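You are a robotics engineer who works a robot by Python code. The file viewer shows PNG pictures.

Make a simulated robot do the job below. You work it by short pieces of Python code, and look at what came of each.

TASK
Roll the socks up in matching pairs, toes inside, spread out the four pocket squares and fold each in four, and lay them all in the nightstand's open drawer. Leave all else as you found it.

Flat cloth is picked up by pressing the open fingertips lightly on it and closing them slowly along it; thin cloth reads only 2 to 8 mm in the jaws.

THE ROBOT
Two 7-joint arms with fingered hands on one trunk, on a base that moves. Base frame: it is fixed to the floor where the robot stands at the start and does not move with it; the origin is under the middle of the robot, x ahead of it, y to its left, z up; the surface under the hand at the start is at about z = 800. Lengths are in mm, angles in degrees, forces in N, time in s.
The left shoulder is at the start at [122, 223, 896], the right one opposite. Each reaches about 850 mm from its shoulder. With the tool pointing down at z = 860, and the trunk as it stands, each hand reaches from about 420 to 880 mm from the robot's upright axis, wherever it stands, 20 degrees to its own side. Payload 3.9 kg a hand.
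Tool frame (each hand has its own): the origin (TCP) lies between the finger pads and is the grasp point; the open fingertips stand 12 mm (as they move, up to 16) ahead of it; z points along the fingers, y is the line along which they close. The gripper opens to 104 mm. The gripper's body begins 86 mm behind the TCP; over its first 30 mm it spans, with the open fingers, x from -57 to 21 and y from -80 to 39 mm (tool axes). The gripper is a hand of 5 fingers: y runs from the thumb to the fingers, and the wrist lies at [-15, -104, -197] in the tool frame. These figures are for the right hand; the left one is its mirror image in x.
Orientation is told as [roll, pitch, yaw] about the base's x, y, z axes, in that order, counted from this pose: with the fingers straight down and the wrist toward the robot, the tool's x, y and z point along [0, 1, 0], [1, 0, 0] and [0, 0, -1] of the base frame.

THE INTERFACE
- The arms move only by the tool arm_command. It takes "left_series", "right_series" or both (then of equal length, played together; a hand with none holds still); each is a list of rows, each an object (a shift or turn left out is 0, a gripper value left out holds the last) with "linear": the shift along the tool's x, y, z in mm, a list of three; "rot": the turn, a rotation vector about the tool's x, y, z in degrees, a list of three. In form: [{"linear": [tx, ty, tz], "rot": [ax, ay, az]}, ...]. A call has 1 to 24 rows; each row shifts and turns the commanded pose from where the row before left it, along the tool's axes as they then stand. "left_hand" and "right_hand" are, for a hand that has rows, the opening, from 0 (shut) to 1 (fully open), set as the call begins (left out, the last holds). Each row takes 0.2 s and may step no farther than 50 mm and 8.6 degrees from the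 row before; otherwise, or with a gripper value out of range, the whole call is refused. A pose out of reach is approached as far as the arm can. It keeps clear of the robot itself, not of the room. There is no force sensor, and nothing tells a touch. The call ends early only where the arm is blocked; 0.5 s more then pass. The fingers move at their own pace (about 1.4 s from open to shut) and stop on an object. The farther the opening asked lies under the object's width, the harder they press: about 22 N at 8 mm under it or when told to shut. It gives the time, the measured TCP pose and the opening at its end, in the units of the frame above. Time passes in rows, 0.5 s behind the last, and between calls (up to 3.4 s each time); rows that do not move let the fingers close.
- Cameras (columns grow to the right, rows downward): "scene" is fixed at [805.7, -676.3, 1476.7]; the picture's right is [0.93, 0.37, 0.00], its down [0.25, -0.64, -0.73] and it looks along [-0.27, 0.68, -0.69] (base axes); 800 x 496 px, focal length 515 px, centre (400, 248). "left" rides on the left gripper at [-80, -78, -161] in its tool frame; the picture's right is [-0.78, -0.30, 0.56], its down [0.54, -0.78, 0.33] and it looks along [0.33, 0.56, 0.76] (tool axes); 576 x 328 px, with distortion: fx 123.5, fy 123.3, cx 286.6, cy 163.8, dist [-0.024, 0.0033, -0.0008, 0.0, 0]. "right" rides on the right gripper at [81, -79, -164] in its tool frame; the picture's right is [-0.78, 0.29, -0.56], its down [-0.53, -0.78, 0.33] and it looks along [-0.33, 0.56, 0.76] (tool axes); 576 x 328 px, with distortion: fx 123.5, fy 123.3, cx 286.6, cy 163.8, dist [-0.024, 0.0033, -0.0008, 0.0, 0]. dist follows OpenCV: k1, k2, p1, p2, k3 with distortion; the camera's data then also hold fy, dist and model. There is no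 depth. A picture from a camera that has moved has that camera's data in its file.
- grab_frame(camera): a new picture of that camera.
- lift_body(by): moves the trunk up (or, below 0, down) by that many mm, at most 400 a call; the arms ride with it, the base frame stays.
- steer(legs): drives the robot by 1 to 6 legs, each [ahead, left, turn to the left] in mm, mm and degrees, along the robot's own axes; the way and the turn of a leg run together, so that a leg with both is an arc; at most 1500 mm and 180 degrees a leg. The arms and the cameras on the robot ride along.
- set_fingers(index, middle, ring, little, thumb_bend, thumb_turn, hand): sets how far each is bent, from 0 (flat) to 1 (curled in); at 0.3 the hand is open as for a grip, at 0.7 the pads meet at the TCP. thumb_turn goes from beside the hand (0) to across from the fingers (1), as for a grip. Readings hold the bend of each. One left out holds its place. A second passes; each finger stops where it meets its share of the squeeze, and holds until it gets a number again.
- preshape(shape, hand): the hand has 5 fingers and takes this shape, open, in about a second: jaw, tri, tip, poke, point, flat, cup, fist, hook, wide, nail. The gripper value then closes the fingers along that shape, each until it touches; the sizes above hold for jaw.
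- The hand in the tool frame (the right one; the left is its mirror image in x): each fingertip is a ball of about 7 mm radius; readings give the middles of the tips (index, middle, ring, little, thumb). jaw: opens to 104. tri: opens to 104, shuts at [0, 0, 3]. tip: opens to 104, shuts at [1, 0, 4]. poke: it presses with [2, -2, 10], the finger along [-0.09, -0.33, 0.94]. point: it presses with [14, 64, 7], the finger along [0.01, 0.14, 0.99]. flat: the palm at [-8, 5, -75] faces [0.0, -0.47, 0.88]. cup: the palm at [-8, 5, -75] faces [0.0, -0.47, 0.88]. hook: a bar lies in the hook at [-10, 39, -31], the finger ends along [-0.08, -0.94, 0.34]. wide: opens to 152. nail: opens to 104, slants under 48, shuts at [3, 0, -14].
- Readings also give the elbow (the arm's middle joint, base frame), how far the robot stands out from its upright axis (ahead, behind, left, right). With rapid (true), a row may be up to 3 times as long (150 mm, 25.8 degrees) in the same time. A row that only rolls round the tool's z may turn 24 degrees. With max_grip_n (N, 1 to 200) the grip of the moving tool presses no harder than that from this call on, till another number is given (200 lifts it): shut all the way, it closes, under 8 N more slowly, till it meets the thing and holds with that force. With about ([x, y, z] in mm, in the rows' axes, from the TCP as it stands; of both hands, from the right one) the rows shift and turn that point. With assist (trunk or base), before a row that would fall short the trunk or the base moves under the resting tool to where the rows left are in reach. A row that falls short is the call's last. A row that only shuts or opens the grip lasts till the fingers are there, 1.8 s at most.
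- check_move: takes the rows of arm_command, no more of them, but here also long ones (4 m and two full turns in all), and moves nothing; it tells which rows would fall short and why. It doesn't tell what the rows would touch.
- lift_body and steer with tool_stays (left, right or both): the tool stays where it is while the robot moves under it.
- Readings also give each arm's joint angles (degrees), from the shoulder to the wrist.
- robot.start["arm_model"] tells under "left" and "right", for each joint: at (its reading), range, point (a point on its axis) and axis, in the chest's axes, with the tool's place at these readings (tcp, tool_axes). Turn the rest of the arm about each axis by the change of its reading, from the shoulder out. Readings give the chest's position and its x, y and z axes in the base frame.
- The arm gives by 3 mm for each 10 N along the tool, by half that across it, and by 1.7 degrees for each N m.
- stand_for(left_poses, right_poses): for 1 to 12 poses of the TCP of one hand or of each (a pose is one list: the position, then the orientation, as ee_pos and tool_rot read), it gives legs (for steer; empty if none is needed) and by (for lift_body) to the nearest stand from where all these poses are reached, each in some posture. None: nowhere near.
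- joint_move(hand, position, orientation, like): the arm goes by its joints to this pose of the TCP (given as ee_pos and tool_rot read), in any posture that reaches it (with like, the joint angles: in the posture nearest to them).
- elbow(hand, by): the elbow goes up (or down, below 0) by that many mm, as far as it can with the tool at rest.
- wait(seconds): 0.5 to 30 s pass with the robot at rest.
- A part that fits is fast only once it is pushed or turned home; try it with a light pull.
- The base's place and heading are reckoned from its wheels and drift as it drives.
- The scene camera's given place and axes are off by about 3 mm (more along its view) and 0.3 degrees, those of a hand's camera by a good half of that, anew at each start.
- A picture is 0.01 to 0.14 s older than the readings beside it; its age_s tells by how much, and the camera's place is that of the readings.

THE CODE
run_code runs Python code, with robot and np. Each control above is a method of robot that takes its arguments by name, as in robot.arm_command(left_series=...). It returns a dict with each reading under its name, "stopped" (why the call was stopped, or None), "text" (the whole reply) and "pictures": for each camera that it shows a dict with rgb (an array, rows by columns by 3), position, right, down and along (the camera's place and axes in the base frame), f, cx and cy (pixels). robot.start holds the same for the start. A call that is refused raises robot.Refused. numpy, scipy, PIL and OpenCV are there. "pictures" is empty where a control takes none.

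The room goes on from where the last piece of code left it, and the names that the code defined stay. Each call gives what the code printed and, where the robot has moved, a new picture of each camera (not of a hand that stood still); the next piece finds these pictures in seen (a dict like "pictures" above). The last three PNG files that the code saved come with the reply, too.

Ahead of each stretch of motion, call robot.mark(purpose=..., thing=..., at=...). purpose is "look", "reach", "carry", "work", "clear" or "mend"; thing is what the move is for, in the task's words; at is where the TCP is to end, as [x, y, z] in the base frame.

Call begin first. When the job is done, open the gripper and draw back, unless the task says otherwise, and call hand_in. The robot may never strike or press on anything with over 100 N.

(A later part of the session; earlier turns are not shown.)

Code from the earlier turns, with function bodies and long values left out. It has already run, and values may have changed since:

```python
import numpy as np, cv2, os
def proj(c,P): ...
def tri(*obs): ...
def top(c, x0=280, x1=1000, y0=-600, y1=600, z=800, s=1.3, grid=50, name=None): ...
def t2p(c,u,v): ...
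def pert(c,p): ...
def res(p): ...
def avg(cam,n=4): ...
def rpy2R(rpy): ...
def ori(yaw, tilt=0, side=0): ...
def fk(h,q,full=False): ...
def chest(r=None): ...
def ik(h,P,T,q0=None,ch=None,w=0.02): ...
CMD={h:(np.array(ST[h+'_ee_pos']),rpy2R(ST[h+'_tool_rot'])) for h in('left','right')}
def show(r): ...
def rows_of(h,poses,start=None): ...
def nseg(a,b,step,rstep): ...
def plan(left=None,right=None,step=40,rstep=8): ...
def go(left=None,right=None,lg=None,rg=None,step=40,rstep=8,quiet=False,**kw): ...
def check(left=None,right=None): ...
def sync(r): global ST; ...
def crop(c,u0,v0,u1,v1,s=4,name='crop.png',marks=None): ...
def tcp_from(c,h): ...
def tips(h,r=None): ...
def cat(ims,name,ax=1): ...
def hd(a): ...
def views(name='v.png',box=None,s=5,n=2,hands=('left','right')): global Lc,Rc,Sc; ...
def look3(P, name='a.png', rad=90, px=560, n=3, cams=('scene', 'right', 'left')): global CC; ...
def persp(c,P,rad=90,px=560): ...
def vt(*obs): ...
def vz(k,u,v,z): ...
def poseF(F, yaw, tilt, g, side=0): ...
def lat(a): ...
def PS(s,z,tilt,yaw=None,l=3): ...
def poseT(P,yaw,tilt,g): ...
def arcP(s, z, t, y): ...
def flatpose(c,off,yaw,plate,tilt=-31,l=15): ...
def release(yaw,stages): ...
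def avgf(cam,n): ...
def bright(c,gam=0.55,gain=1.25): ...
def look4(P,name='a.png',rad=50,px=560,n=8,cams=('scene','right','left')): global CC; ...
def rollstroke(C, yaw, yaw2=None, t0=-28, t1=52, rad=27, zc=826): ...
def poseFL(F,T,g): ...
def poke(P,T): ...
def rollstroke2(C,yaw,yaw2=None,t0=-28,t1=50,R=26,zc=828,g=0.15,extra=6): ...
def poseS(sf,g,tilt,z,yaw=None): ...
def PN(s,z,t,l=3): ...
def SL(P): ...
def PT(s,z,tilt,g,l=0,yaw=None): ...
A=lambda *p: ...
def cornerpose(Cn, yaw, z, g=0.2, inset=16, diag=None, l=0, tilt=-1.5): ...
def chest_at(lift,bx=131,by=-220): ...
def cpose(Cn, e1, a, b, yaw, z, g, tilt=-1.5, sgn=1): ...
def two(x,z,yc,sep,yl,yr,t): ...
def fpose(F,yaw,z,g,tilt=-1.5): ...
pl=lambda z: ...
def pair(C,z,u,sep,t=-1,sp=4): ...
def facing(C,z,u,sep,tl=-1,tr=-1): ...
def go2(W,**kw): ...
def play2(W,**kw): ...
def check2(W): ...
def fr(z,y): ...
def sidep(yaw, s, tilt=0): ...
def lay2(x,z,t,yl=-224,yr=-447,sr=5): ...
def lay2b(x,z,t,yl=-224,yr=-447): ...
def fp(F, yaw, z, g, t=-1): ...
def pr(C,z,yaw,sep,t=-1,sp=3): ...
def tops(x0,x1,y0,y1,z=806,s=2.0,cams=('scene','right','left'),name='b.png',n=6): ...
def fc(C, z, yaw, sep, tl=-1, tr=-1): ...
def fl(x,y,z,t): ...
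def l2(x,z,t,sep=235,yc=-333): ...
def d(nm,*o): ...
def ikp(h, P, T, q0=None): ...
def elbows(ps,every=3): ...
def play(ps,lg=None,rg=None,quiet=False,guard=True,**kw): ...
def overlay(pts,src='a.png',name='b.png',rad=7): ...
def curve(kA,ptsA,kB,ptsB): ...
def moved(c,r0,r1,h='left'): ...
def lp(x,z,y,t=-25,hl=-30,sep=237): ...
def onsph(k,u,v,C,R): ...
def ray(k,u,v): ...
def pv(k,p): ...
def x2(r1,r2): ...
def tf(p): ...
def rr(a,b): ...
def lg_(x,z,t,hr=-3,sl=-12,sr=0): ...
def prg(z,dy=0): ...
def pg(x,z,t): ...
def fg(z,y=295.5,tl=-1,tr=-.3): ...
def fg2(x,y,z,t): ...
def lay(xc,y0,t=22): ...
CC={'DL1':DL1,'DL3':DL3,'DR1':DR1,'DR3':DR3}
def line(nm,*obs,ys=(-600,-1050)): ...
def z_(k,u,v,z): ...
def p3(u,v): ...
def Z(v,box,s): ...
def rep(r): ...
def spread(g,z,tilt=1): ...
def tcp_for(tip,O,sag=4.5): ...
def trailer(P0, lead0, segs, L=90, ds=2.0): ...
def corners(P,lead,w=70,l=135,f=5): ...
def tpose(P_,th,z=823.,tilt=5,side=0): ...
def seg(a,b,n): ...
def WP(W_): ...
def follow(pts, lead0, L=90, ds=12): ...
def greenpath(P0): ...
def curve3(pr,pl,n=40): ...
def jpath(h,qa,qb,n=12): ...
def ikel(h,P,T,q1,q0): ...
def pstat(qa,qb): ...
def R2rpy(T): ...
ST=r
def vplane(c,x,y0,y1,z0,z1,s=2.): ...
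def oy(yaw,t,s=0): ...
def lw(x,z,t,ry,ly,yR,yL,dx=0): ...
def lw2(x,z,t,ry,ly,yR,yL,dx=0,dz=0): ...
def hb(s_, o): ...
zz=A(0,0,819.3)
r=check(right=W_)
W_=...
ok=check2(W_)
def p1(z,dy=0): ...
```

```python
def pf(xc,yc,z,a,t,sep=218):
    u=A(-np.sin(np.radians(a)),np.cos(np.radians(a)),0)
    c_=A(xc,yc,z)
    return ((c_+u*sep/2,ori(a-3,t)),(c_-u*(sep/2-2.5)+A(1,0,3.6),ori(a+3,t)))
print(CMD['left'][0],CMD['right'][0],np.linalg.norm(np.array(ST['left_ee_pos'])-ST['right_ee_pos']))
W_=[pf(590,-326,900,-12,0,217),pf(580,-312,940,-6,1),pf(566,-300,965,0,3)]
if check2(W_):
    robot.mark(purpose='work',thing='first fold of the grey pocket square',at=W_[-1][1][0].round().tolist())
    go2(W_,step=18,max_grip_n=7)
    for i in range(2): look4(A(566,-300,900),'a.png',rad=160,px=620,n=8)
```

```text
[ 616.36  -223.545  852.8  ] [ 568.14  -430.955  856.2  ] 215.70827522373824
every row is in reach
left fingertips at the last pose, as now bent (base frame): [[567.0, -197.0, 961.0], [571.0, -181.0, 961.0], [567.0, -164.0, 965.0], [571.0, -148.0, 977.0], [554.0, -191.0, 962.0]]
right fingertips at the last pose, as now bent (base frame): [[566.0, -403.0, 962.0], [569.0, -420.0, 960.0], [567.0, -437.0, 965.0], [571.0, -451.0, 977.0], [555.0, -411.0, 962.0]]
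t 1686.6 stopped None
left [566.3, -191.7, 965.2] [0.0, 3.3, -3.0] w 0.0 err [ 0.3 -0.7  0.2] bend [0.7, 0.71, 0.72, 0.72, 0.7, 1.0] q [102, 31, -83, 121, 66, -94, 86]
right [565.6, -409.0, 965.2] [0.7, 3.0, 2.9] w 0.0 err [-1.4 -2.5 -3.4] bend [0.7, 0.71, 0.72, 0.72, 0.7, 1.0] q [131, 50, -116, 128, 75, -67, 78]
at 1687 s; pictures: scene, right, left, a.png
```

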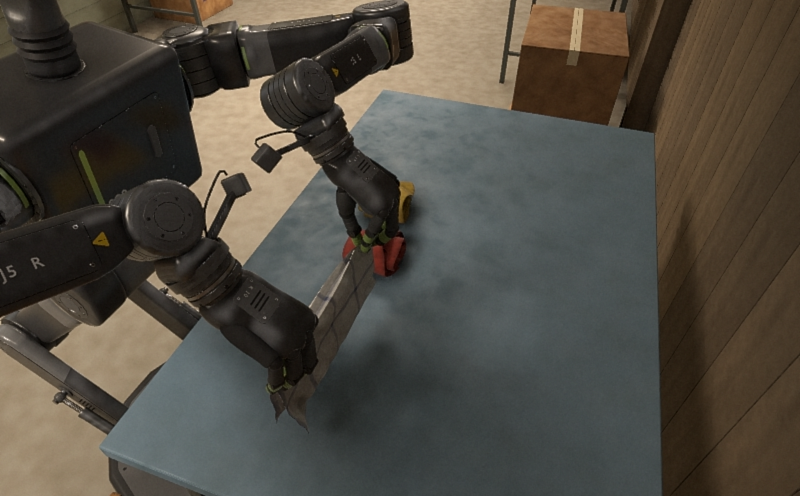

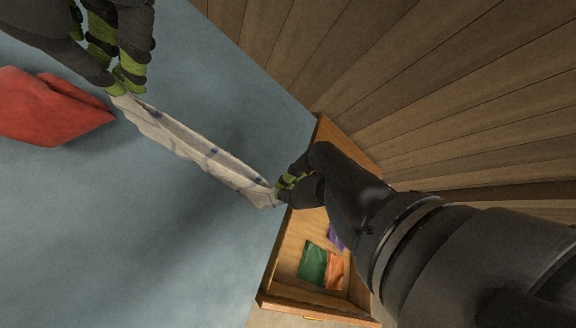

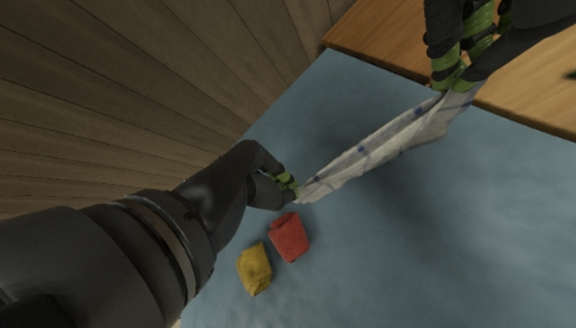

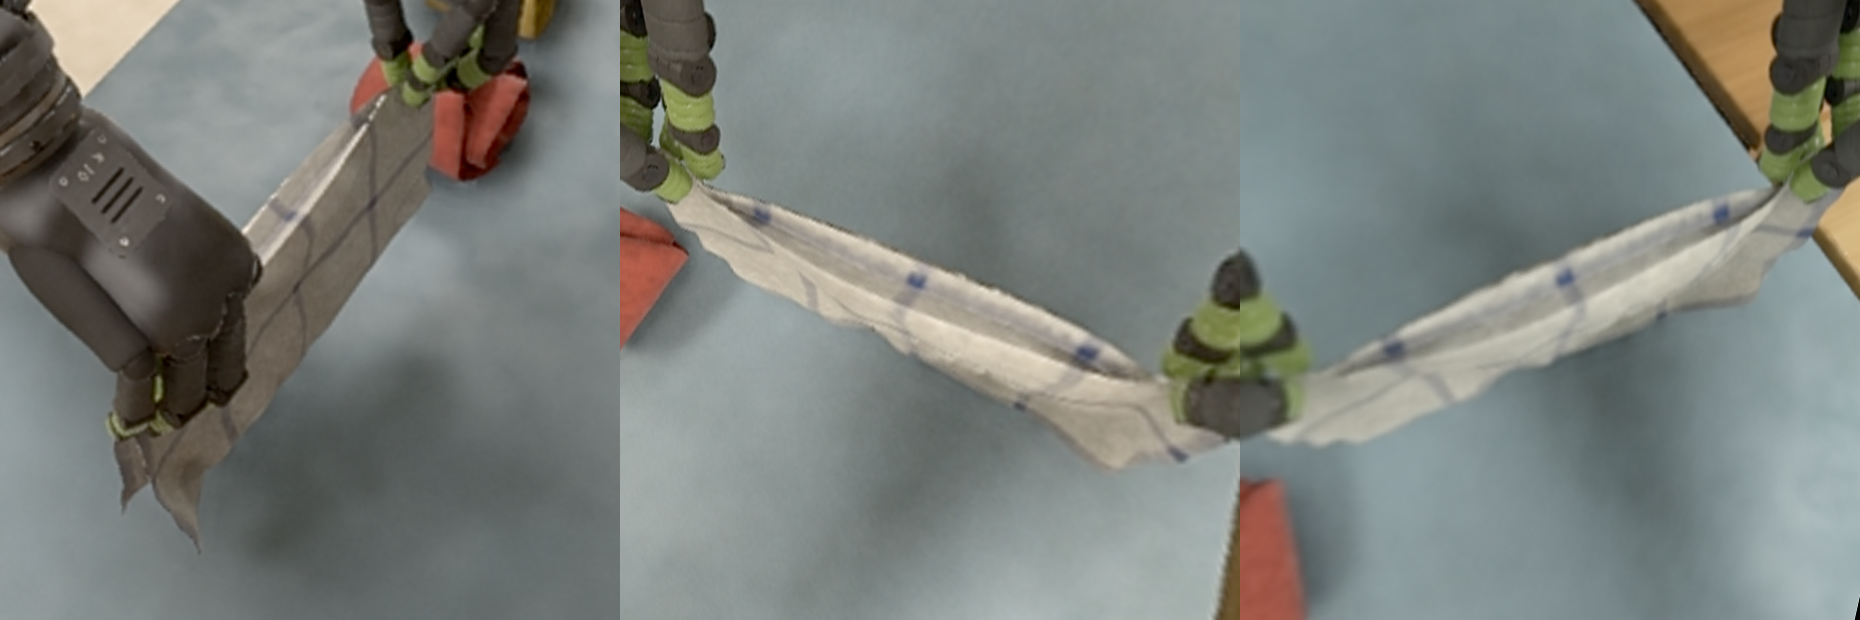

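```python
W_=[pf(559,-300,942,0,6),pf(572,-300,919,0,6),pf(627,-300,898,0,6),pf(672,-300,860,0,6),pf(704,-300,826,0,6)]
if check2(W_):
    robot.mark(purpose='work',thing='first fold of the grey pocket square',at=W_[-1][1][0].round().tolist())
    go2(W_,step=[12,13,18,18,14],max_grip_n=7)
    Sx=bright(avgf('scene',6));a=top(Sx,520,780,-480,-120,z=806,s=2.4,grid=20)
    b=top(bright(avgf('right',8)),520,780,-480,-120,z=806,s=2.4,grid=20);cat([a,b],'a.png')
    top(bright(avgf('left',8)),520,780,-480,-120,z=806,s=2.4,grid=20,name='b.png')
```

```text
every row is in reach
left fingertips at the last pose, as now bent (base frame): [[705.0, -197.0, 822.0], [709.0, -180.0, 822.0], [705.0, -164.0, 826.0], [709.0, -148.0, 838.0], [691.0, -191.0, 824.0]]
right fingertips at the last pose, as now bent (base frame): [[703.0, -402.0, 823.0], [706.0, -419.0, 820.0], [704.0, -436.0, 825.0], [709.0, -450.0, 837.0], [692.0, -410.0, 823.0]]
t 1690.8 stopped None
left [702.7, -191.4, 826.1] [0.1, 6.0, -3.1] w 0.0 err [-1.3 -0.4  0.1] bend [0.7, 0.71, 0.72, 0.72, 0.7, 1.0] q [88, 24, -91, 90, 54, -72, 68]
right [702.8, -407.7, 825.2] [0.3, 6.1, 2.9] w 0.0 err [-2.2 -1.2 -4.4] bend [0.7, 0.71, 0.72, 0.72, 0.7, 1.0] q [109, 35, -121, 94, 68, -50, 68]
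at 1691 s; pictures: scene, right, left, a.png, b.png
```

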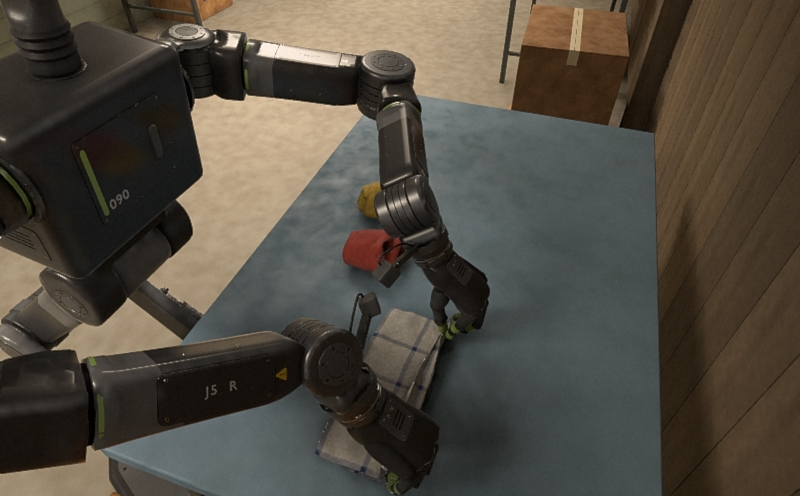

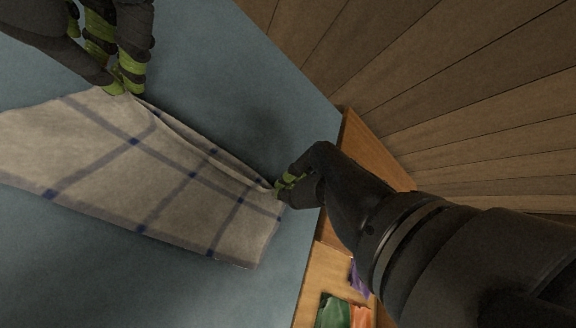

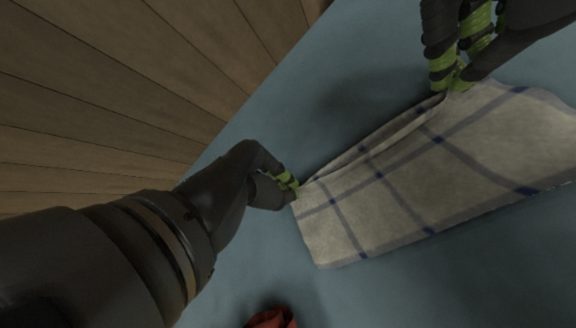

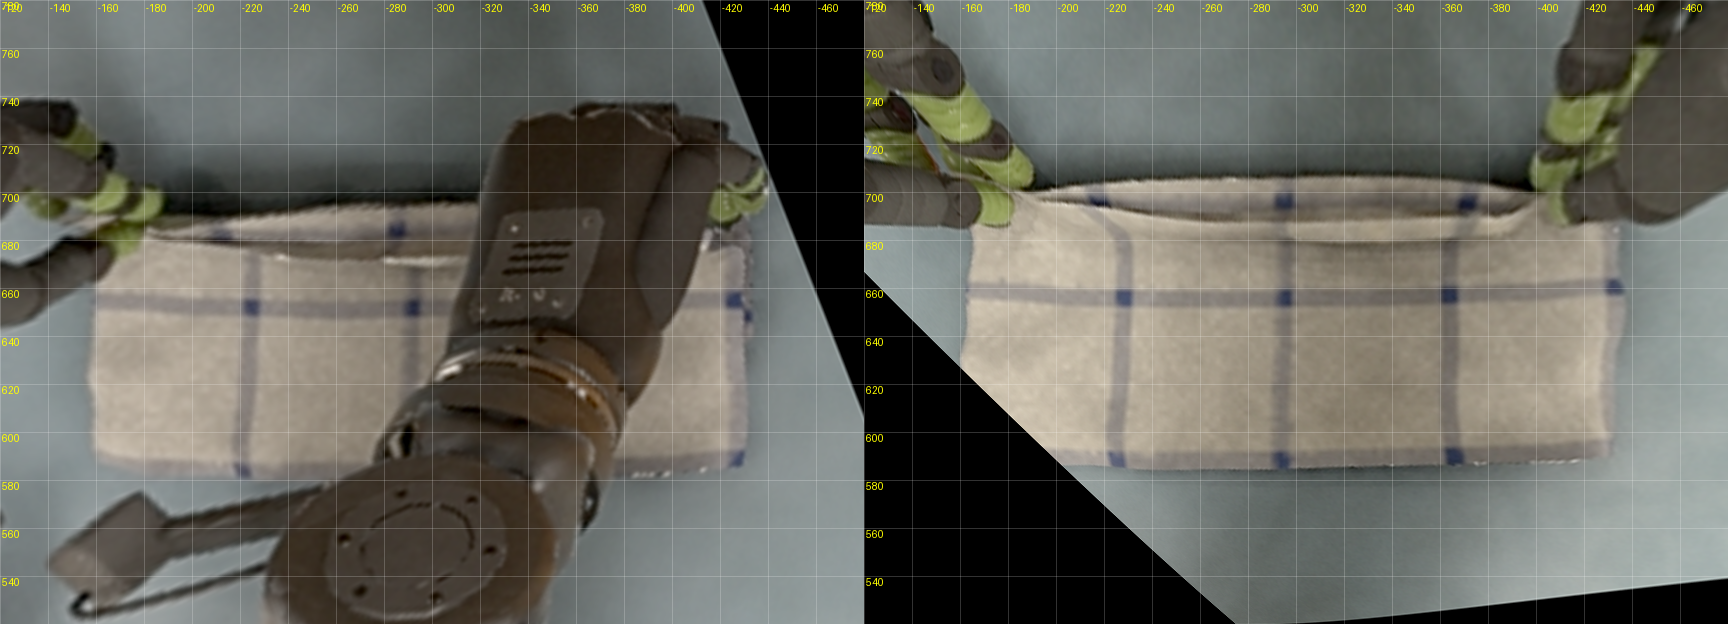

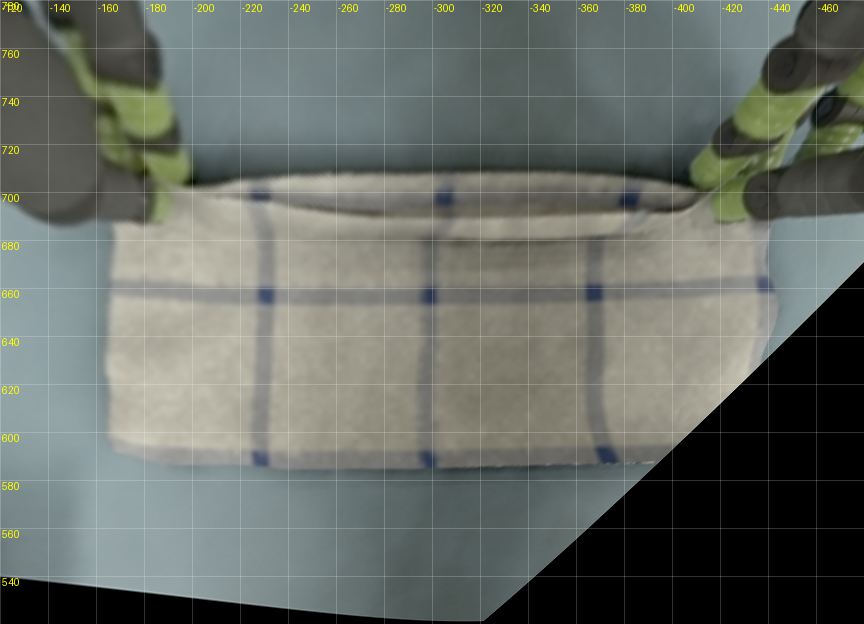

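```python
(PL,TL),(PR,TR)=CMD['left'],CMD['right']
rel=[(1,0),(5,1),(11,3),(18,7),(24,14),(27,26),(24,45),(12,68)]
W_=[((PL+A(a,0,b),TL),(PR+A(a,0,b),TR)) for a,b in rel]
robot.mark(purpose='clear',thing='grey pocket square',at=W_[-1][1][0].round().tolist())
play2(W_,lg=.3,rg=.3,max_grip_n=7)
a=top(bright(avgf('left',8)),520,780,-480,-120,z=806,s=2.4,grid=20)
b=top(bright(avgf('right',8)),520,780,-480,-120,z=806,s=2.4,grid=20);cat([a,b],'a.png')
look4(A(655,-298,812),'b.png',rad=160,px=620,n=8)
```

```text
t 1693.0 stopped None
left [715.8, -191.2, 893.3] [0.0, 5.9, -3.0] w 31.4 err [-0.2 -0.2 -0.7] bend [0.58, 0.58, 0.58, 0.58, 0.58, 1.0] q [95, 24, -88, 87, 61, -77, 64]
right [715.3, -409.4, 893.2] [0.3, 6.0, 2.9] w 30.4 err [-1.7 -2.9 -4.4] bend [0.58, 0.58, 0.58, 0.58, 0.59, 1.0] q [115, 35, -118, 92, 78, -55, 60]
at 1693 s; pictures: scene, right, left, a.png, b.png
```

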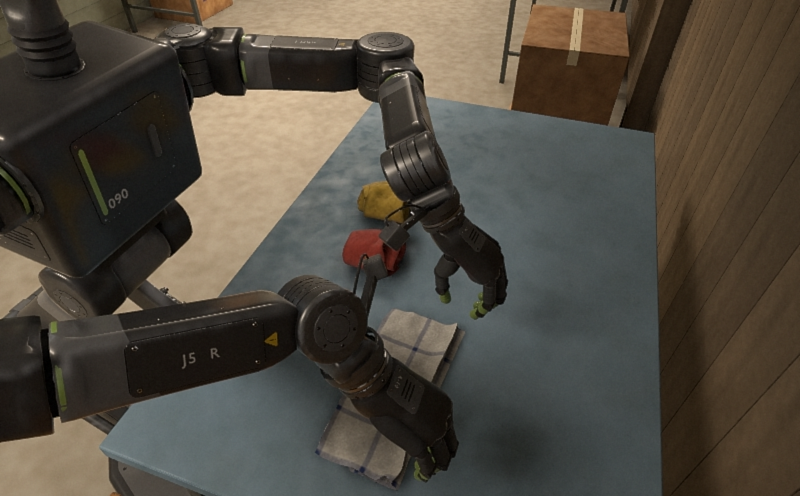

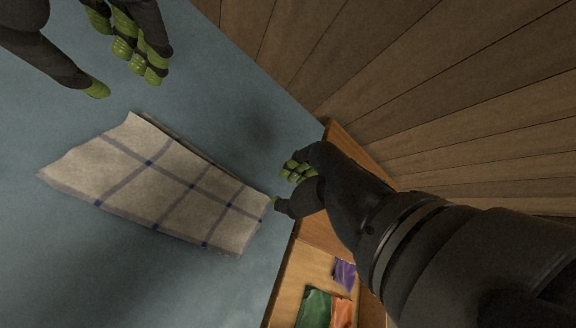

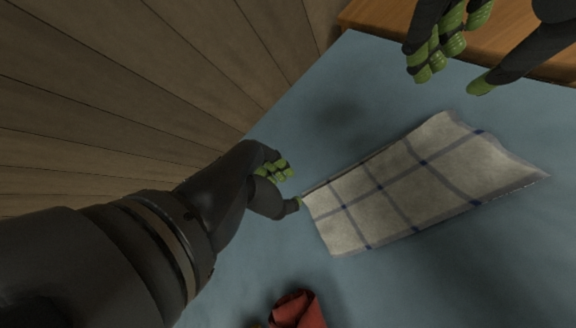

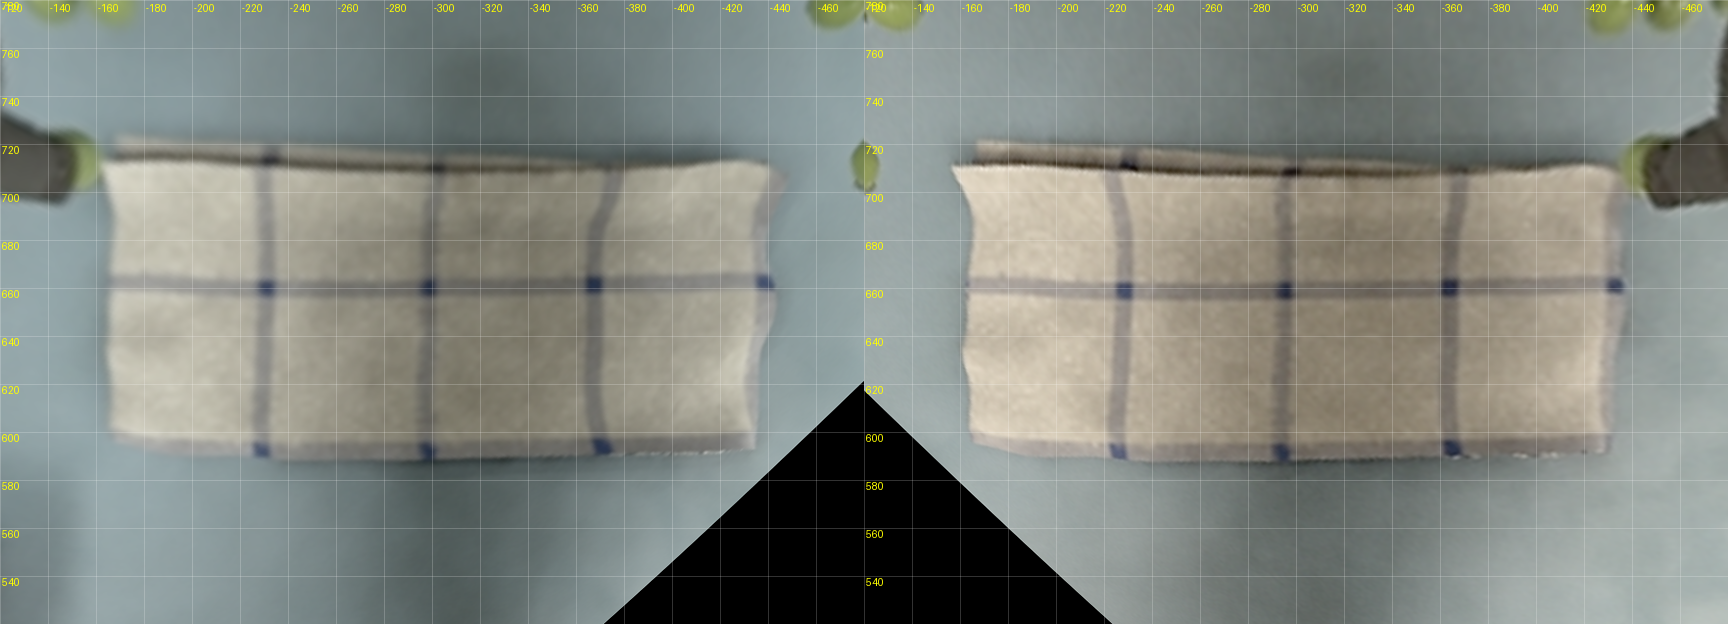

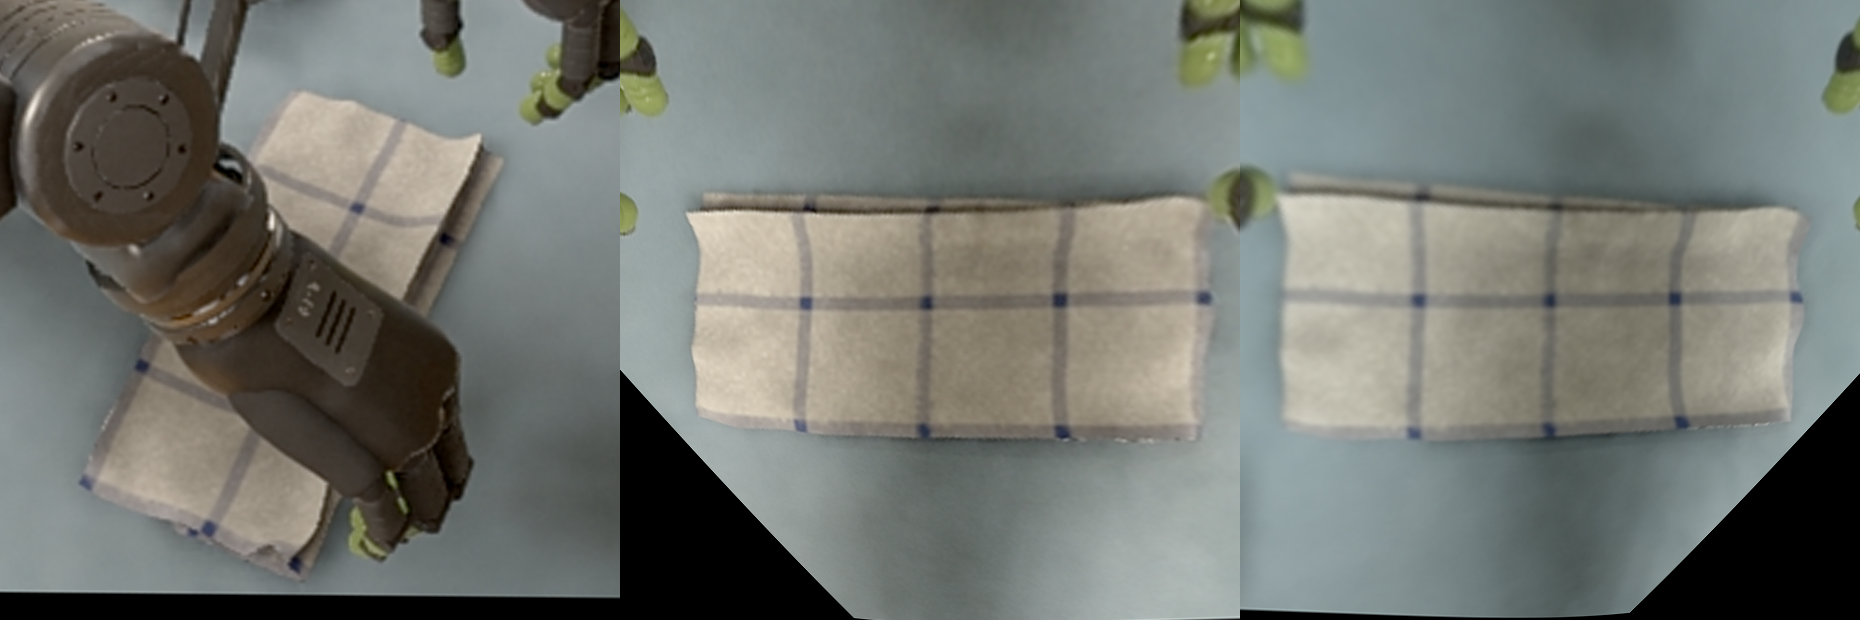

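```python
def fg(z,y=-299,tl=-1,tr=-.3): return ((A(608,y-1.0,z),ori(-90,tl)),(A(697.5,y+3.0,z+3.7),ori(90,tr)))
W_=[((A(655,-220,895),ori(-48,2)),(A(708,-375,899),ori(48,2))),((A(610,-279,875),ori(-84,-1)),(A(700,-313,879),ori(84,0))),fg(848),fg(824),fg(811.3)]
ok=check2(W_);print(elbows(plan([w[0] for w in W_],[w[1] for w in W_])))
if ok:
    robot.mark(purpose='reach',thing='middle line of the grey pocket square',at=[697,-296,815])
    go2(W_[:4],step=[30,30,18,13],lg=.56,rg=.56,max_grip_n=7)
    print(tips('left').round(1),tips('right').round(1))
    a=top(bright(avgf('left',8)),520,780,-480,-120,z=807,s=2.4,grid=20)
    b=top(bright(avgf('right',8)),520,780,-480,-120,z=807,s=2.4,grid=20);cat([a,b],'a.png')
```

```text
every row is in reach
left fingertips at the last pose, as now bent (base frame): [[602.0, -324.0, 808.0], [619.0, -324.0, 808.0], [636.0, -323.0, 812.0], [650.0, -325.0, 824.0], [607.0, -277.0, 808.0]]
right fingertips at the last pose, as now bent (base frame): [[689.0, -276.0, 808.0], [706.0, -275.0, 808.0], [723.0, -275.0, 812.0], [738.0, -273.0, 824.0], [695.0, -321.0, 808.0]]
{'left': array([[ 477.,  100., 1099.],
       [ 466.,  122., 1080.],
       [ 462.,  126., 1061.],
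       [ 468.,  104., 1037.],
       [ 470.,   69.,  999.],
       [ 467.,   67.,  989.]]), 'right': array([[ 432., -658., 1110.],
       [ 428., -663., 1082.],
       [ 435., -650., 1061.],
       [ 454., -612., 1043.],
       [ 463., -574., 1013.],
       [ 462., -571., 1005.]])}
t 1696.4 stopped None
left [607.6, -299.8, 823.5] [-0.1, -0.9, -90.1] w 57.8 err [-0.4  0.2 -0.5] bend [0.47, 0.48, 0.48, 0.47, 0.48, 1.0] q [81, 21, -84, 86, 94, -56, -30]
right [695.7, -298.0, 824.0] [0.4, -0.6, 89.9] w 57.1 err [-1.8 -2.  -3.7] bend [0.48, 0.48, 0.48, 0.47, 0.48, 1.0] q [89, 24, -93, 66, 119, -60, -60]
[[ 601.  -335.5  820.6]
 [ 618.  -335.7  820.3]
 [ 634.8 -335.9  823.9]
 [ 650.2 -338.2  835.9]
 [ 607.4 -263.   819.9]] [[ 689.6 -262.2  819.7]
 [ 706.6 -262.3  820.5]
 [ 724.3 -261.3  823.7]
 [ 739.  -259.6  836.2]
 [ 695.2 -335.9  820.9]]
at 1696 s; pictures: scene, right, left, a.png
```

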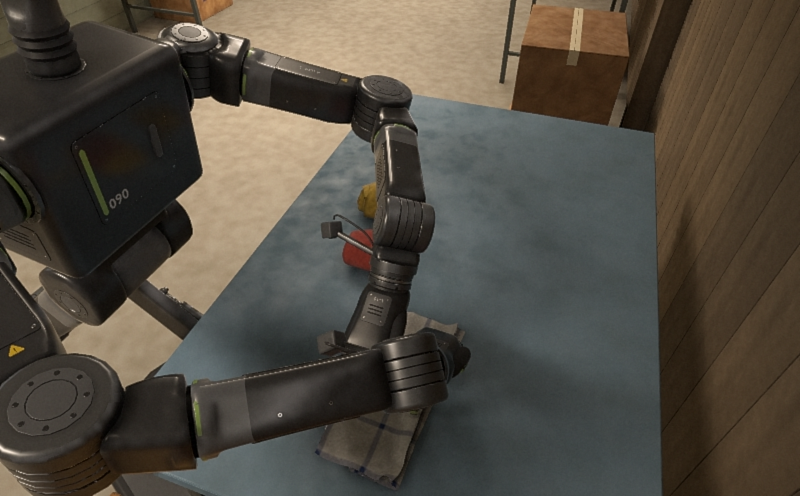

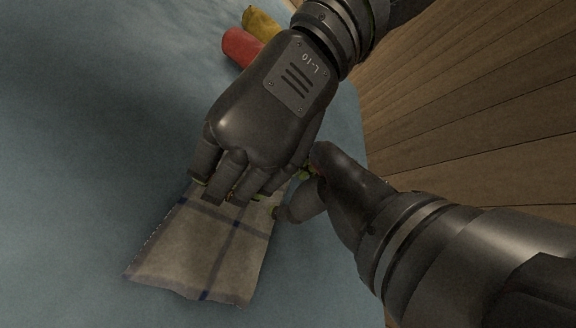

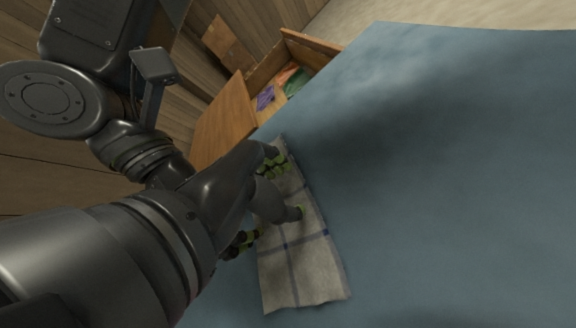

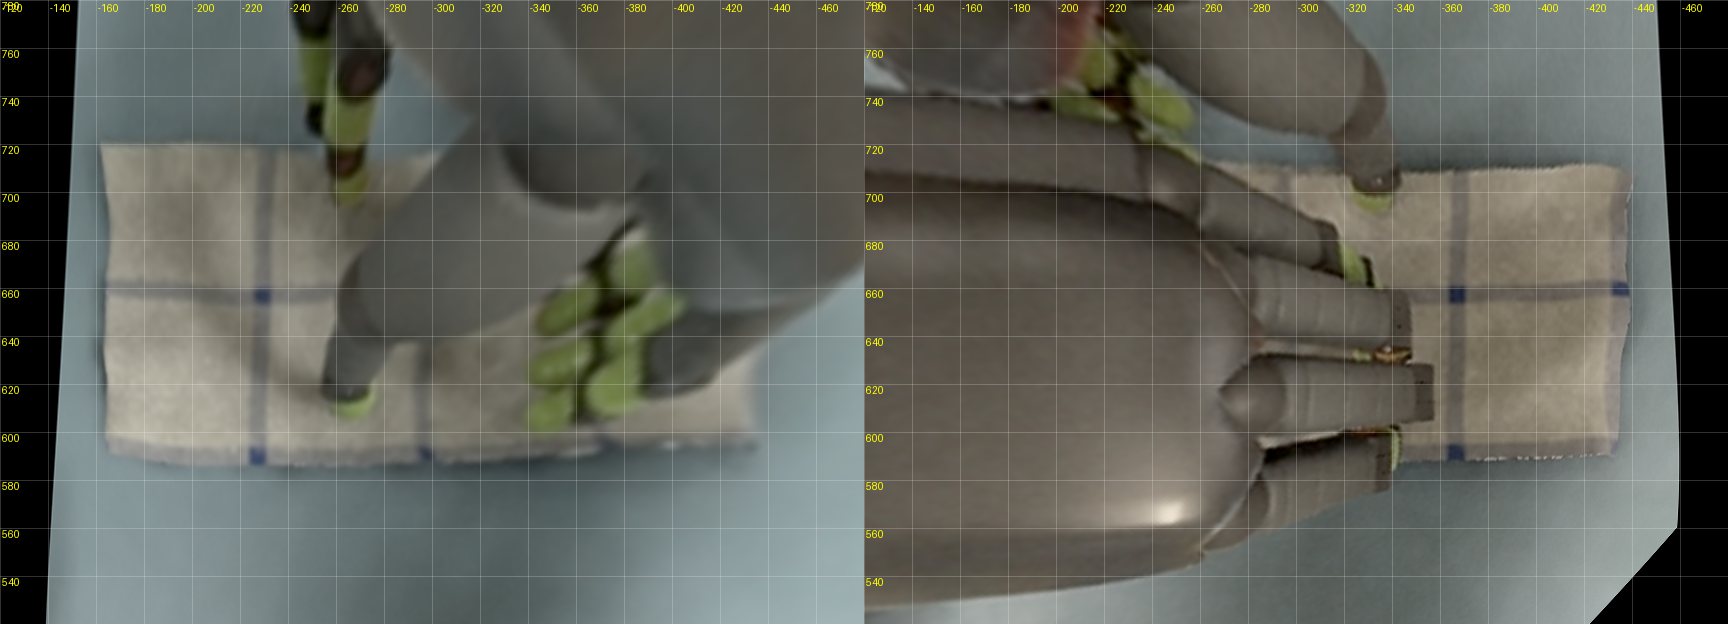

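```python
go2([fg(811.3)],step=7,max_grip_n=7)
play2([fg(811.3)]*10,lg=0,rg=0,max_grip_n=7)
robot.mark(purpose='work',thing='second fold of the grey pocket square',at=[697,-296,857])
play2([fg(811.3+z) for z in (4,8,13,20,30,42)],max_grip_n=7)
look4(A(650,-299,832),'b.png',rad=130,px=620,n=8)
```

```text
t 1697.2 stopped None
left [607.2, -300.0, 812.7] [0.0, -0.9, -90.1] w 57.8 err [-0.8  0.   1.4] bend [0.47, 0.48, 0.48, 0.47, 0.48, 1.0] q [80, 20, -84, 86, 94, -55, -31]
right [695.7, -297.3, 813.0] [0.3, -0.6, 89.8] w 57.4 err [-1.8 -1.3 -2. ] bend [0.48, 0.48, 0.48, 0.47, 0.48, 1.0] q [89, 24, -95, 65, 120, -58, -61]
t 1699.8 stopped None
left [607.0, -300.5, 814.1] [0.0, -1.0, -90.1] w 0.0 err [-1.  -0.5  2.8] bend [0.69, 0.71, 0.71, 0.71, 0.7, 1.0] q [80, 20, -84, 86, 94, -55, -31]
right [695.6, -297.2, 813.9] [0.3, -0.6, 89.8] w 0.0 err [-1.9 -1.2 -1.1] bend [0.69, 0.71, 0.71, 0.7, 0.69, 1.0] q [89, 24, -95, 65, 120, -58, -61]
t 1701.8 stopped None
left [607.4, -300.8, 853.6] [-0.1, -0.9, -90.1] w 0.0 err [-0.6 -0.8  0.3] bend [0.7, 0.71, 0.71, 0.72, 0.69, 1.0] q [85, 21, -83, 87, 96, -58, -29]
right [695.6, -298.7, 853.3] [0.4, -0.6, 89.8] w 0.0 err [-1.9 -2.7 -3.7] bend [0.68, 0.71, 0.72, 0.72, 0.69, 1.0] q [92, 25, -93, 67, 120, -62, -58]
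at 1702 s; pictures: scene, right, left, b.png
```

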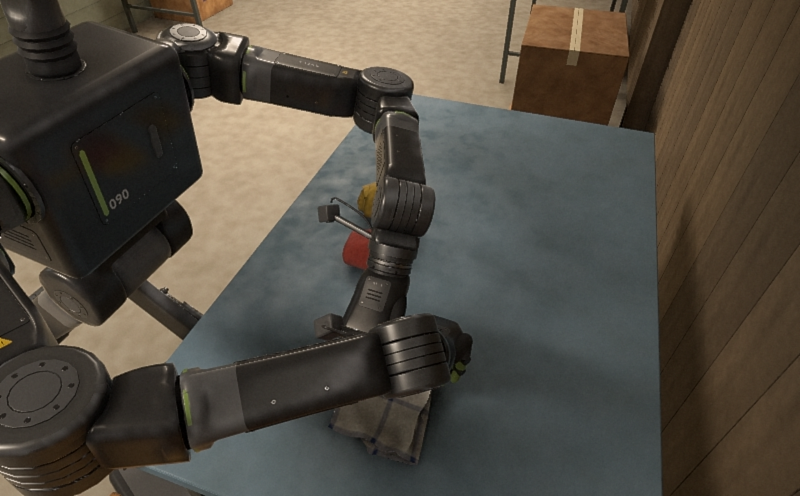

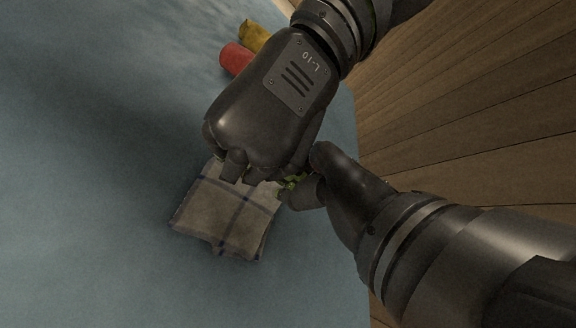

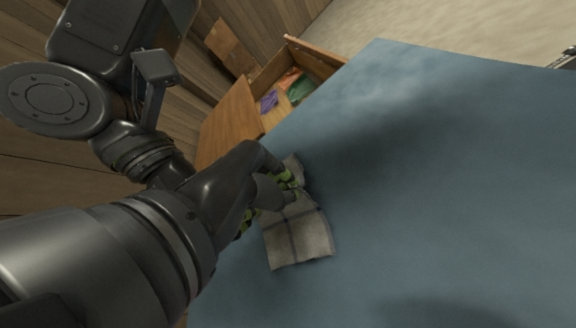

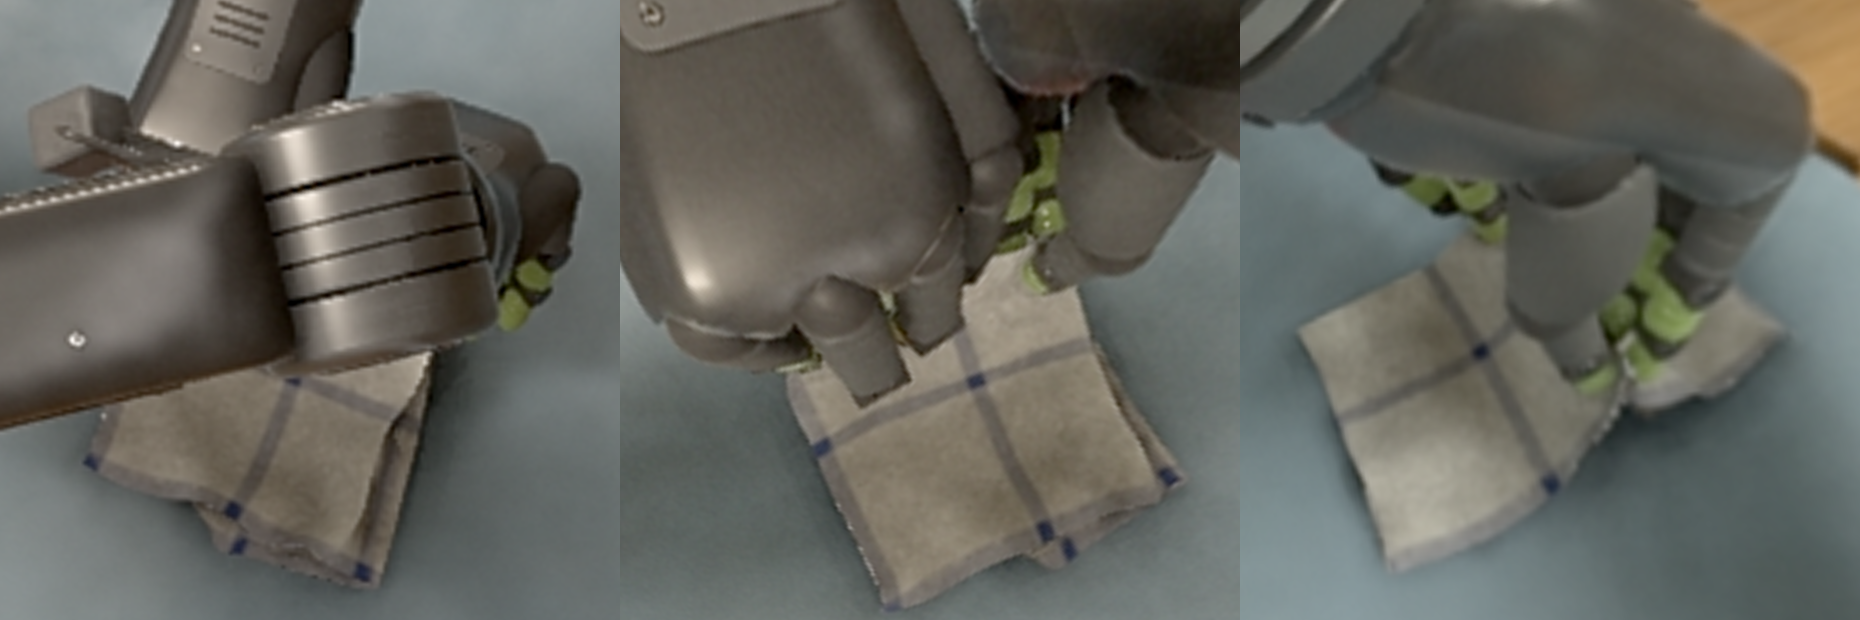

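```python
look4(A(625,-375,810),'a.png',rad=65,px=620,n=16)
```

```text
at 1702 s; pictures: a.png
```

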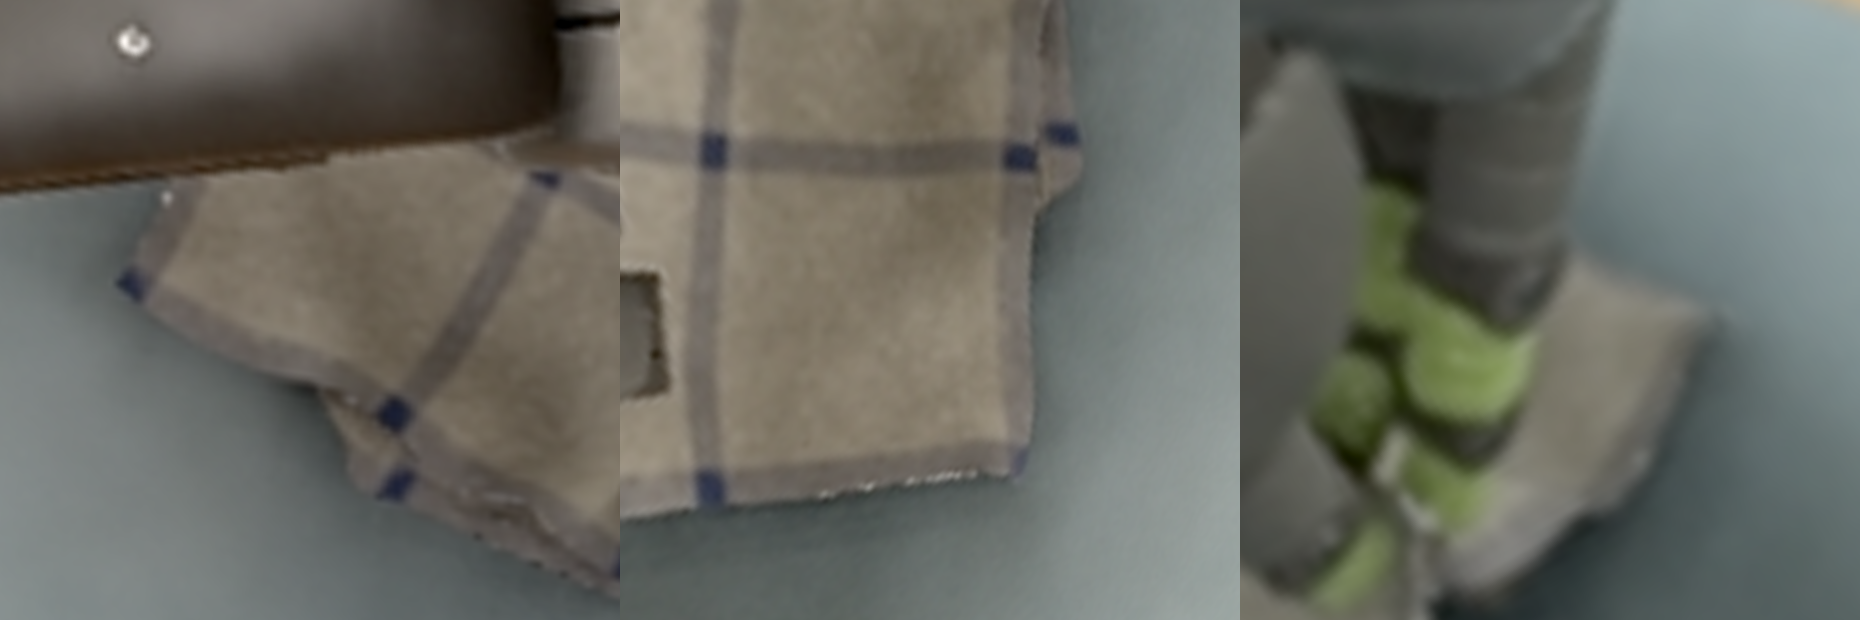

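```python
def fg2(x,y,z,t): return ((A(x-45.5,y-1.0,z),ori(-90,-t-.5)),(A(x+45.5,y+3.0,z+3.7),ori(90,t)))
W_=[fg2(652,-297,890,0),fg2(635,-275,935,-3),fg2(612,-240,962,-7)]
ok=check2(W_);print(elbows(plan([w[0] for w in W_],[w[1] for w in W_])))
if ok:
    robot.mark(purpose='work',thing='second fold of the grey pocket square',at=W_[-1][1][0].round().tolist())
    go2(W_,step=16,max_grip_n=7)
    for i in range(2): look4(A(612,-240,900),'b.png',rad=100,px=620,n=8)
```

```text
every row is in reach
left fingertips at the last pose, as now bent (base frame): [[560.0, -244.0, 958.0], [578.0, -243.0, 958.0], [594.0, -241.0, 961.0], [609.0, -245.0, 974.0], [567.0, -228.0, 960.0]]
right fingertips at the last pose, as now bent (base frame): [[650.0, -235.0, 958.0], [667.0, -236.0, 959.0], [684.0, -240.0, 963.0], [699.0, -239.0, 975.0], [656.0, -250.0, 958.0]]
{'left': array([[ 481.,   74., 1047.],
       [ 476.,  103., 1095.],
       [ 470.,  116., 1113.]]), 'right': array([[ 472., -580., 1061.],
       [ 473., -580., 1066.],
       [ 473., -576., 1063.]])}
t 1704.5 stopped None
left [566.2, -240.4, 962.6] [-0.1, 6.5, -89.8] w 0.0 err [-0.3  0.6  0.6] bend [0.7, 0.71, 0.71, 0.72, 0.69, 1.0] q [97, 29, -79, 100, 102, -72, -18]
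right [656.2, -238.7, 962.7] [0.2, -7.4, 89.8] w 0.0 err [-1.3 -1.7 -3. ] bend [0.68, 0.71, 0.72, 0.72, 0.69, 1.0] q [101, 26, -90, 78, 124, -59, -45]
at 1706 s; pictures: scene, right, left, b.png
```

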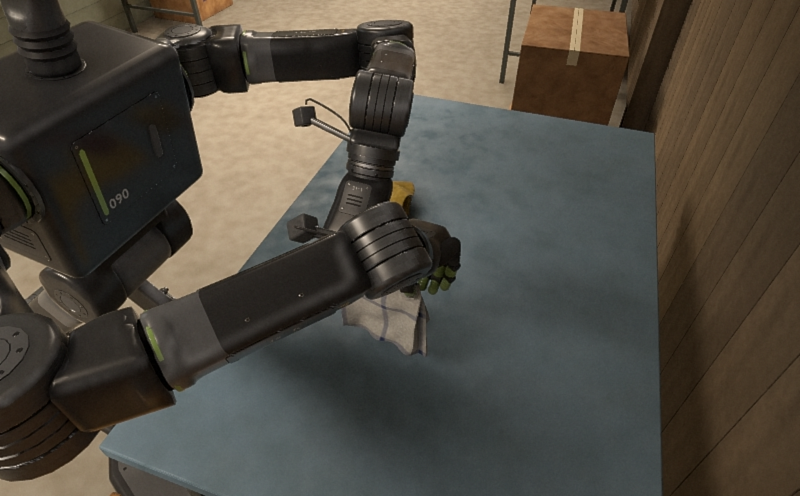

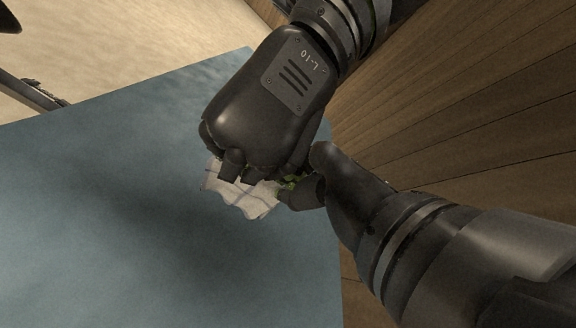

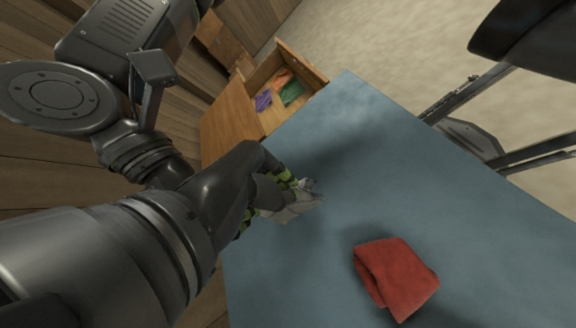

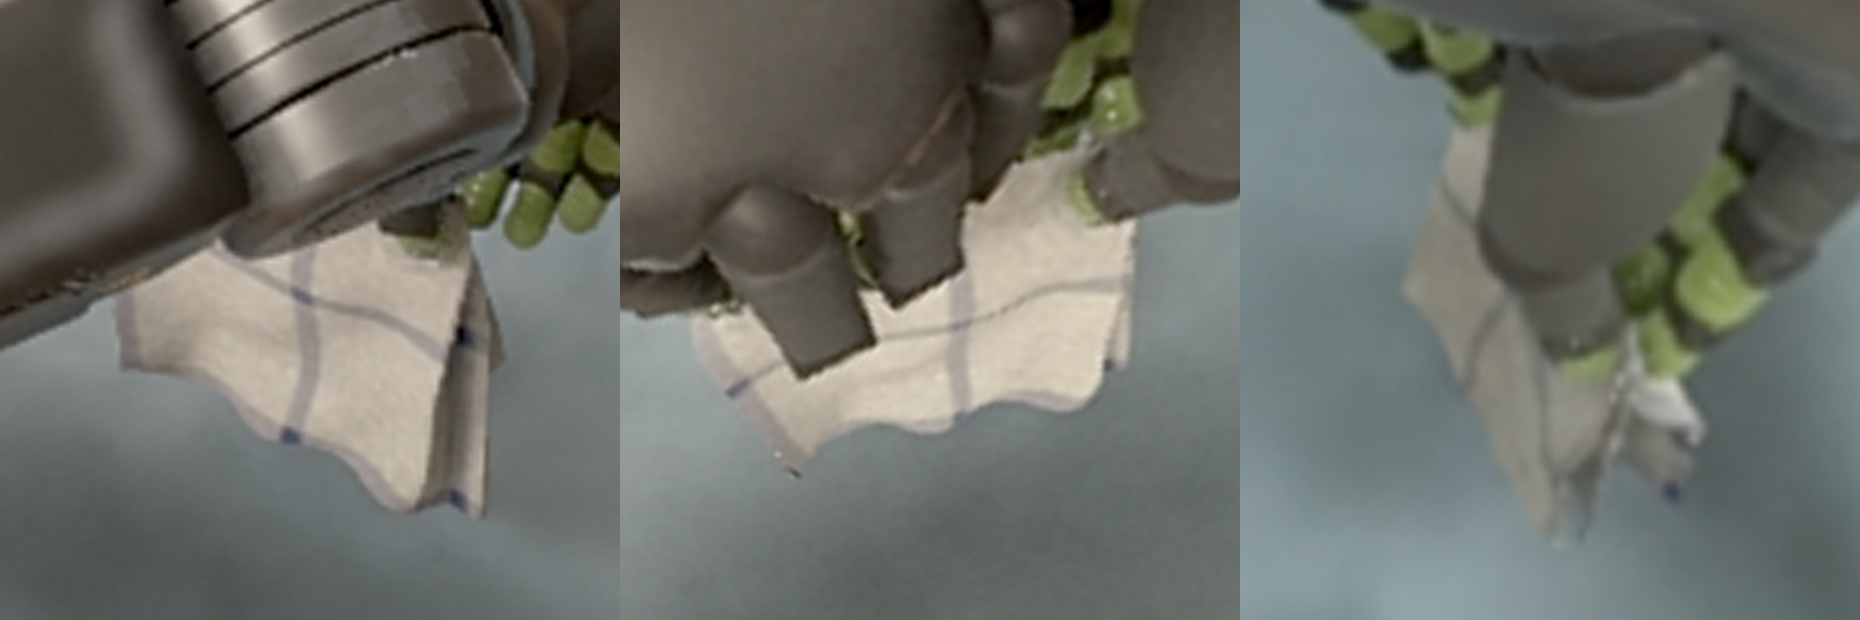

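```python
look4(A(555,-245,885),'a.png',rad=50,px=620,n=30)
print(CC['left']['position'],CC['right']['position'])
```

```text
[ 487.1 -182.  1132.6] [ 575.8 -337.1 1113.7]
at 1706 s; pictures: a.png
```

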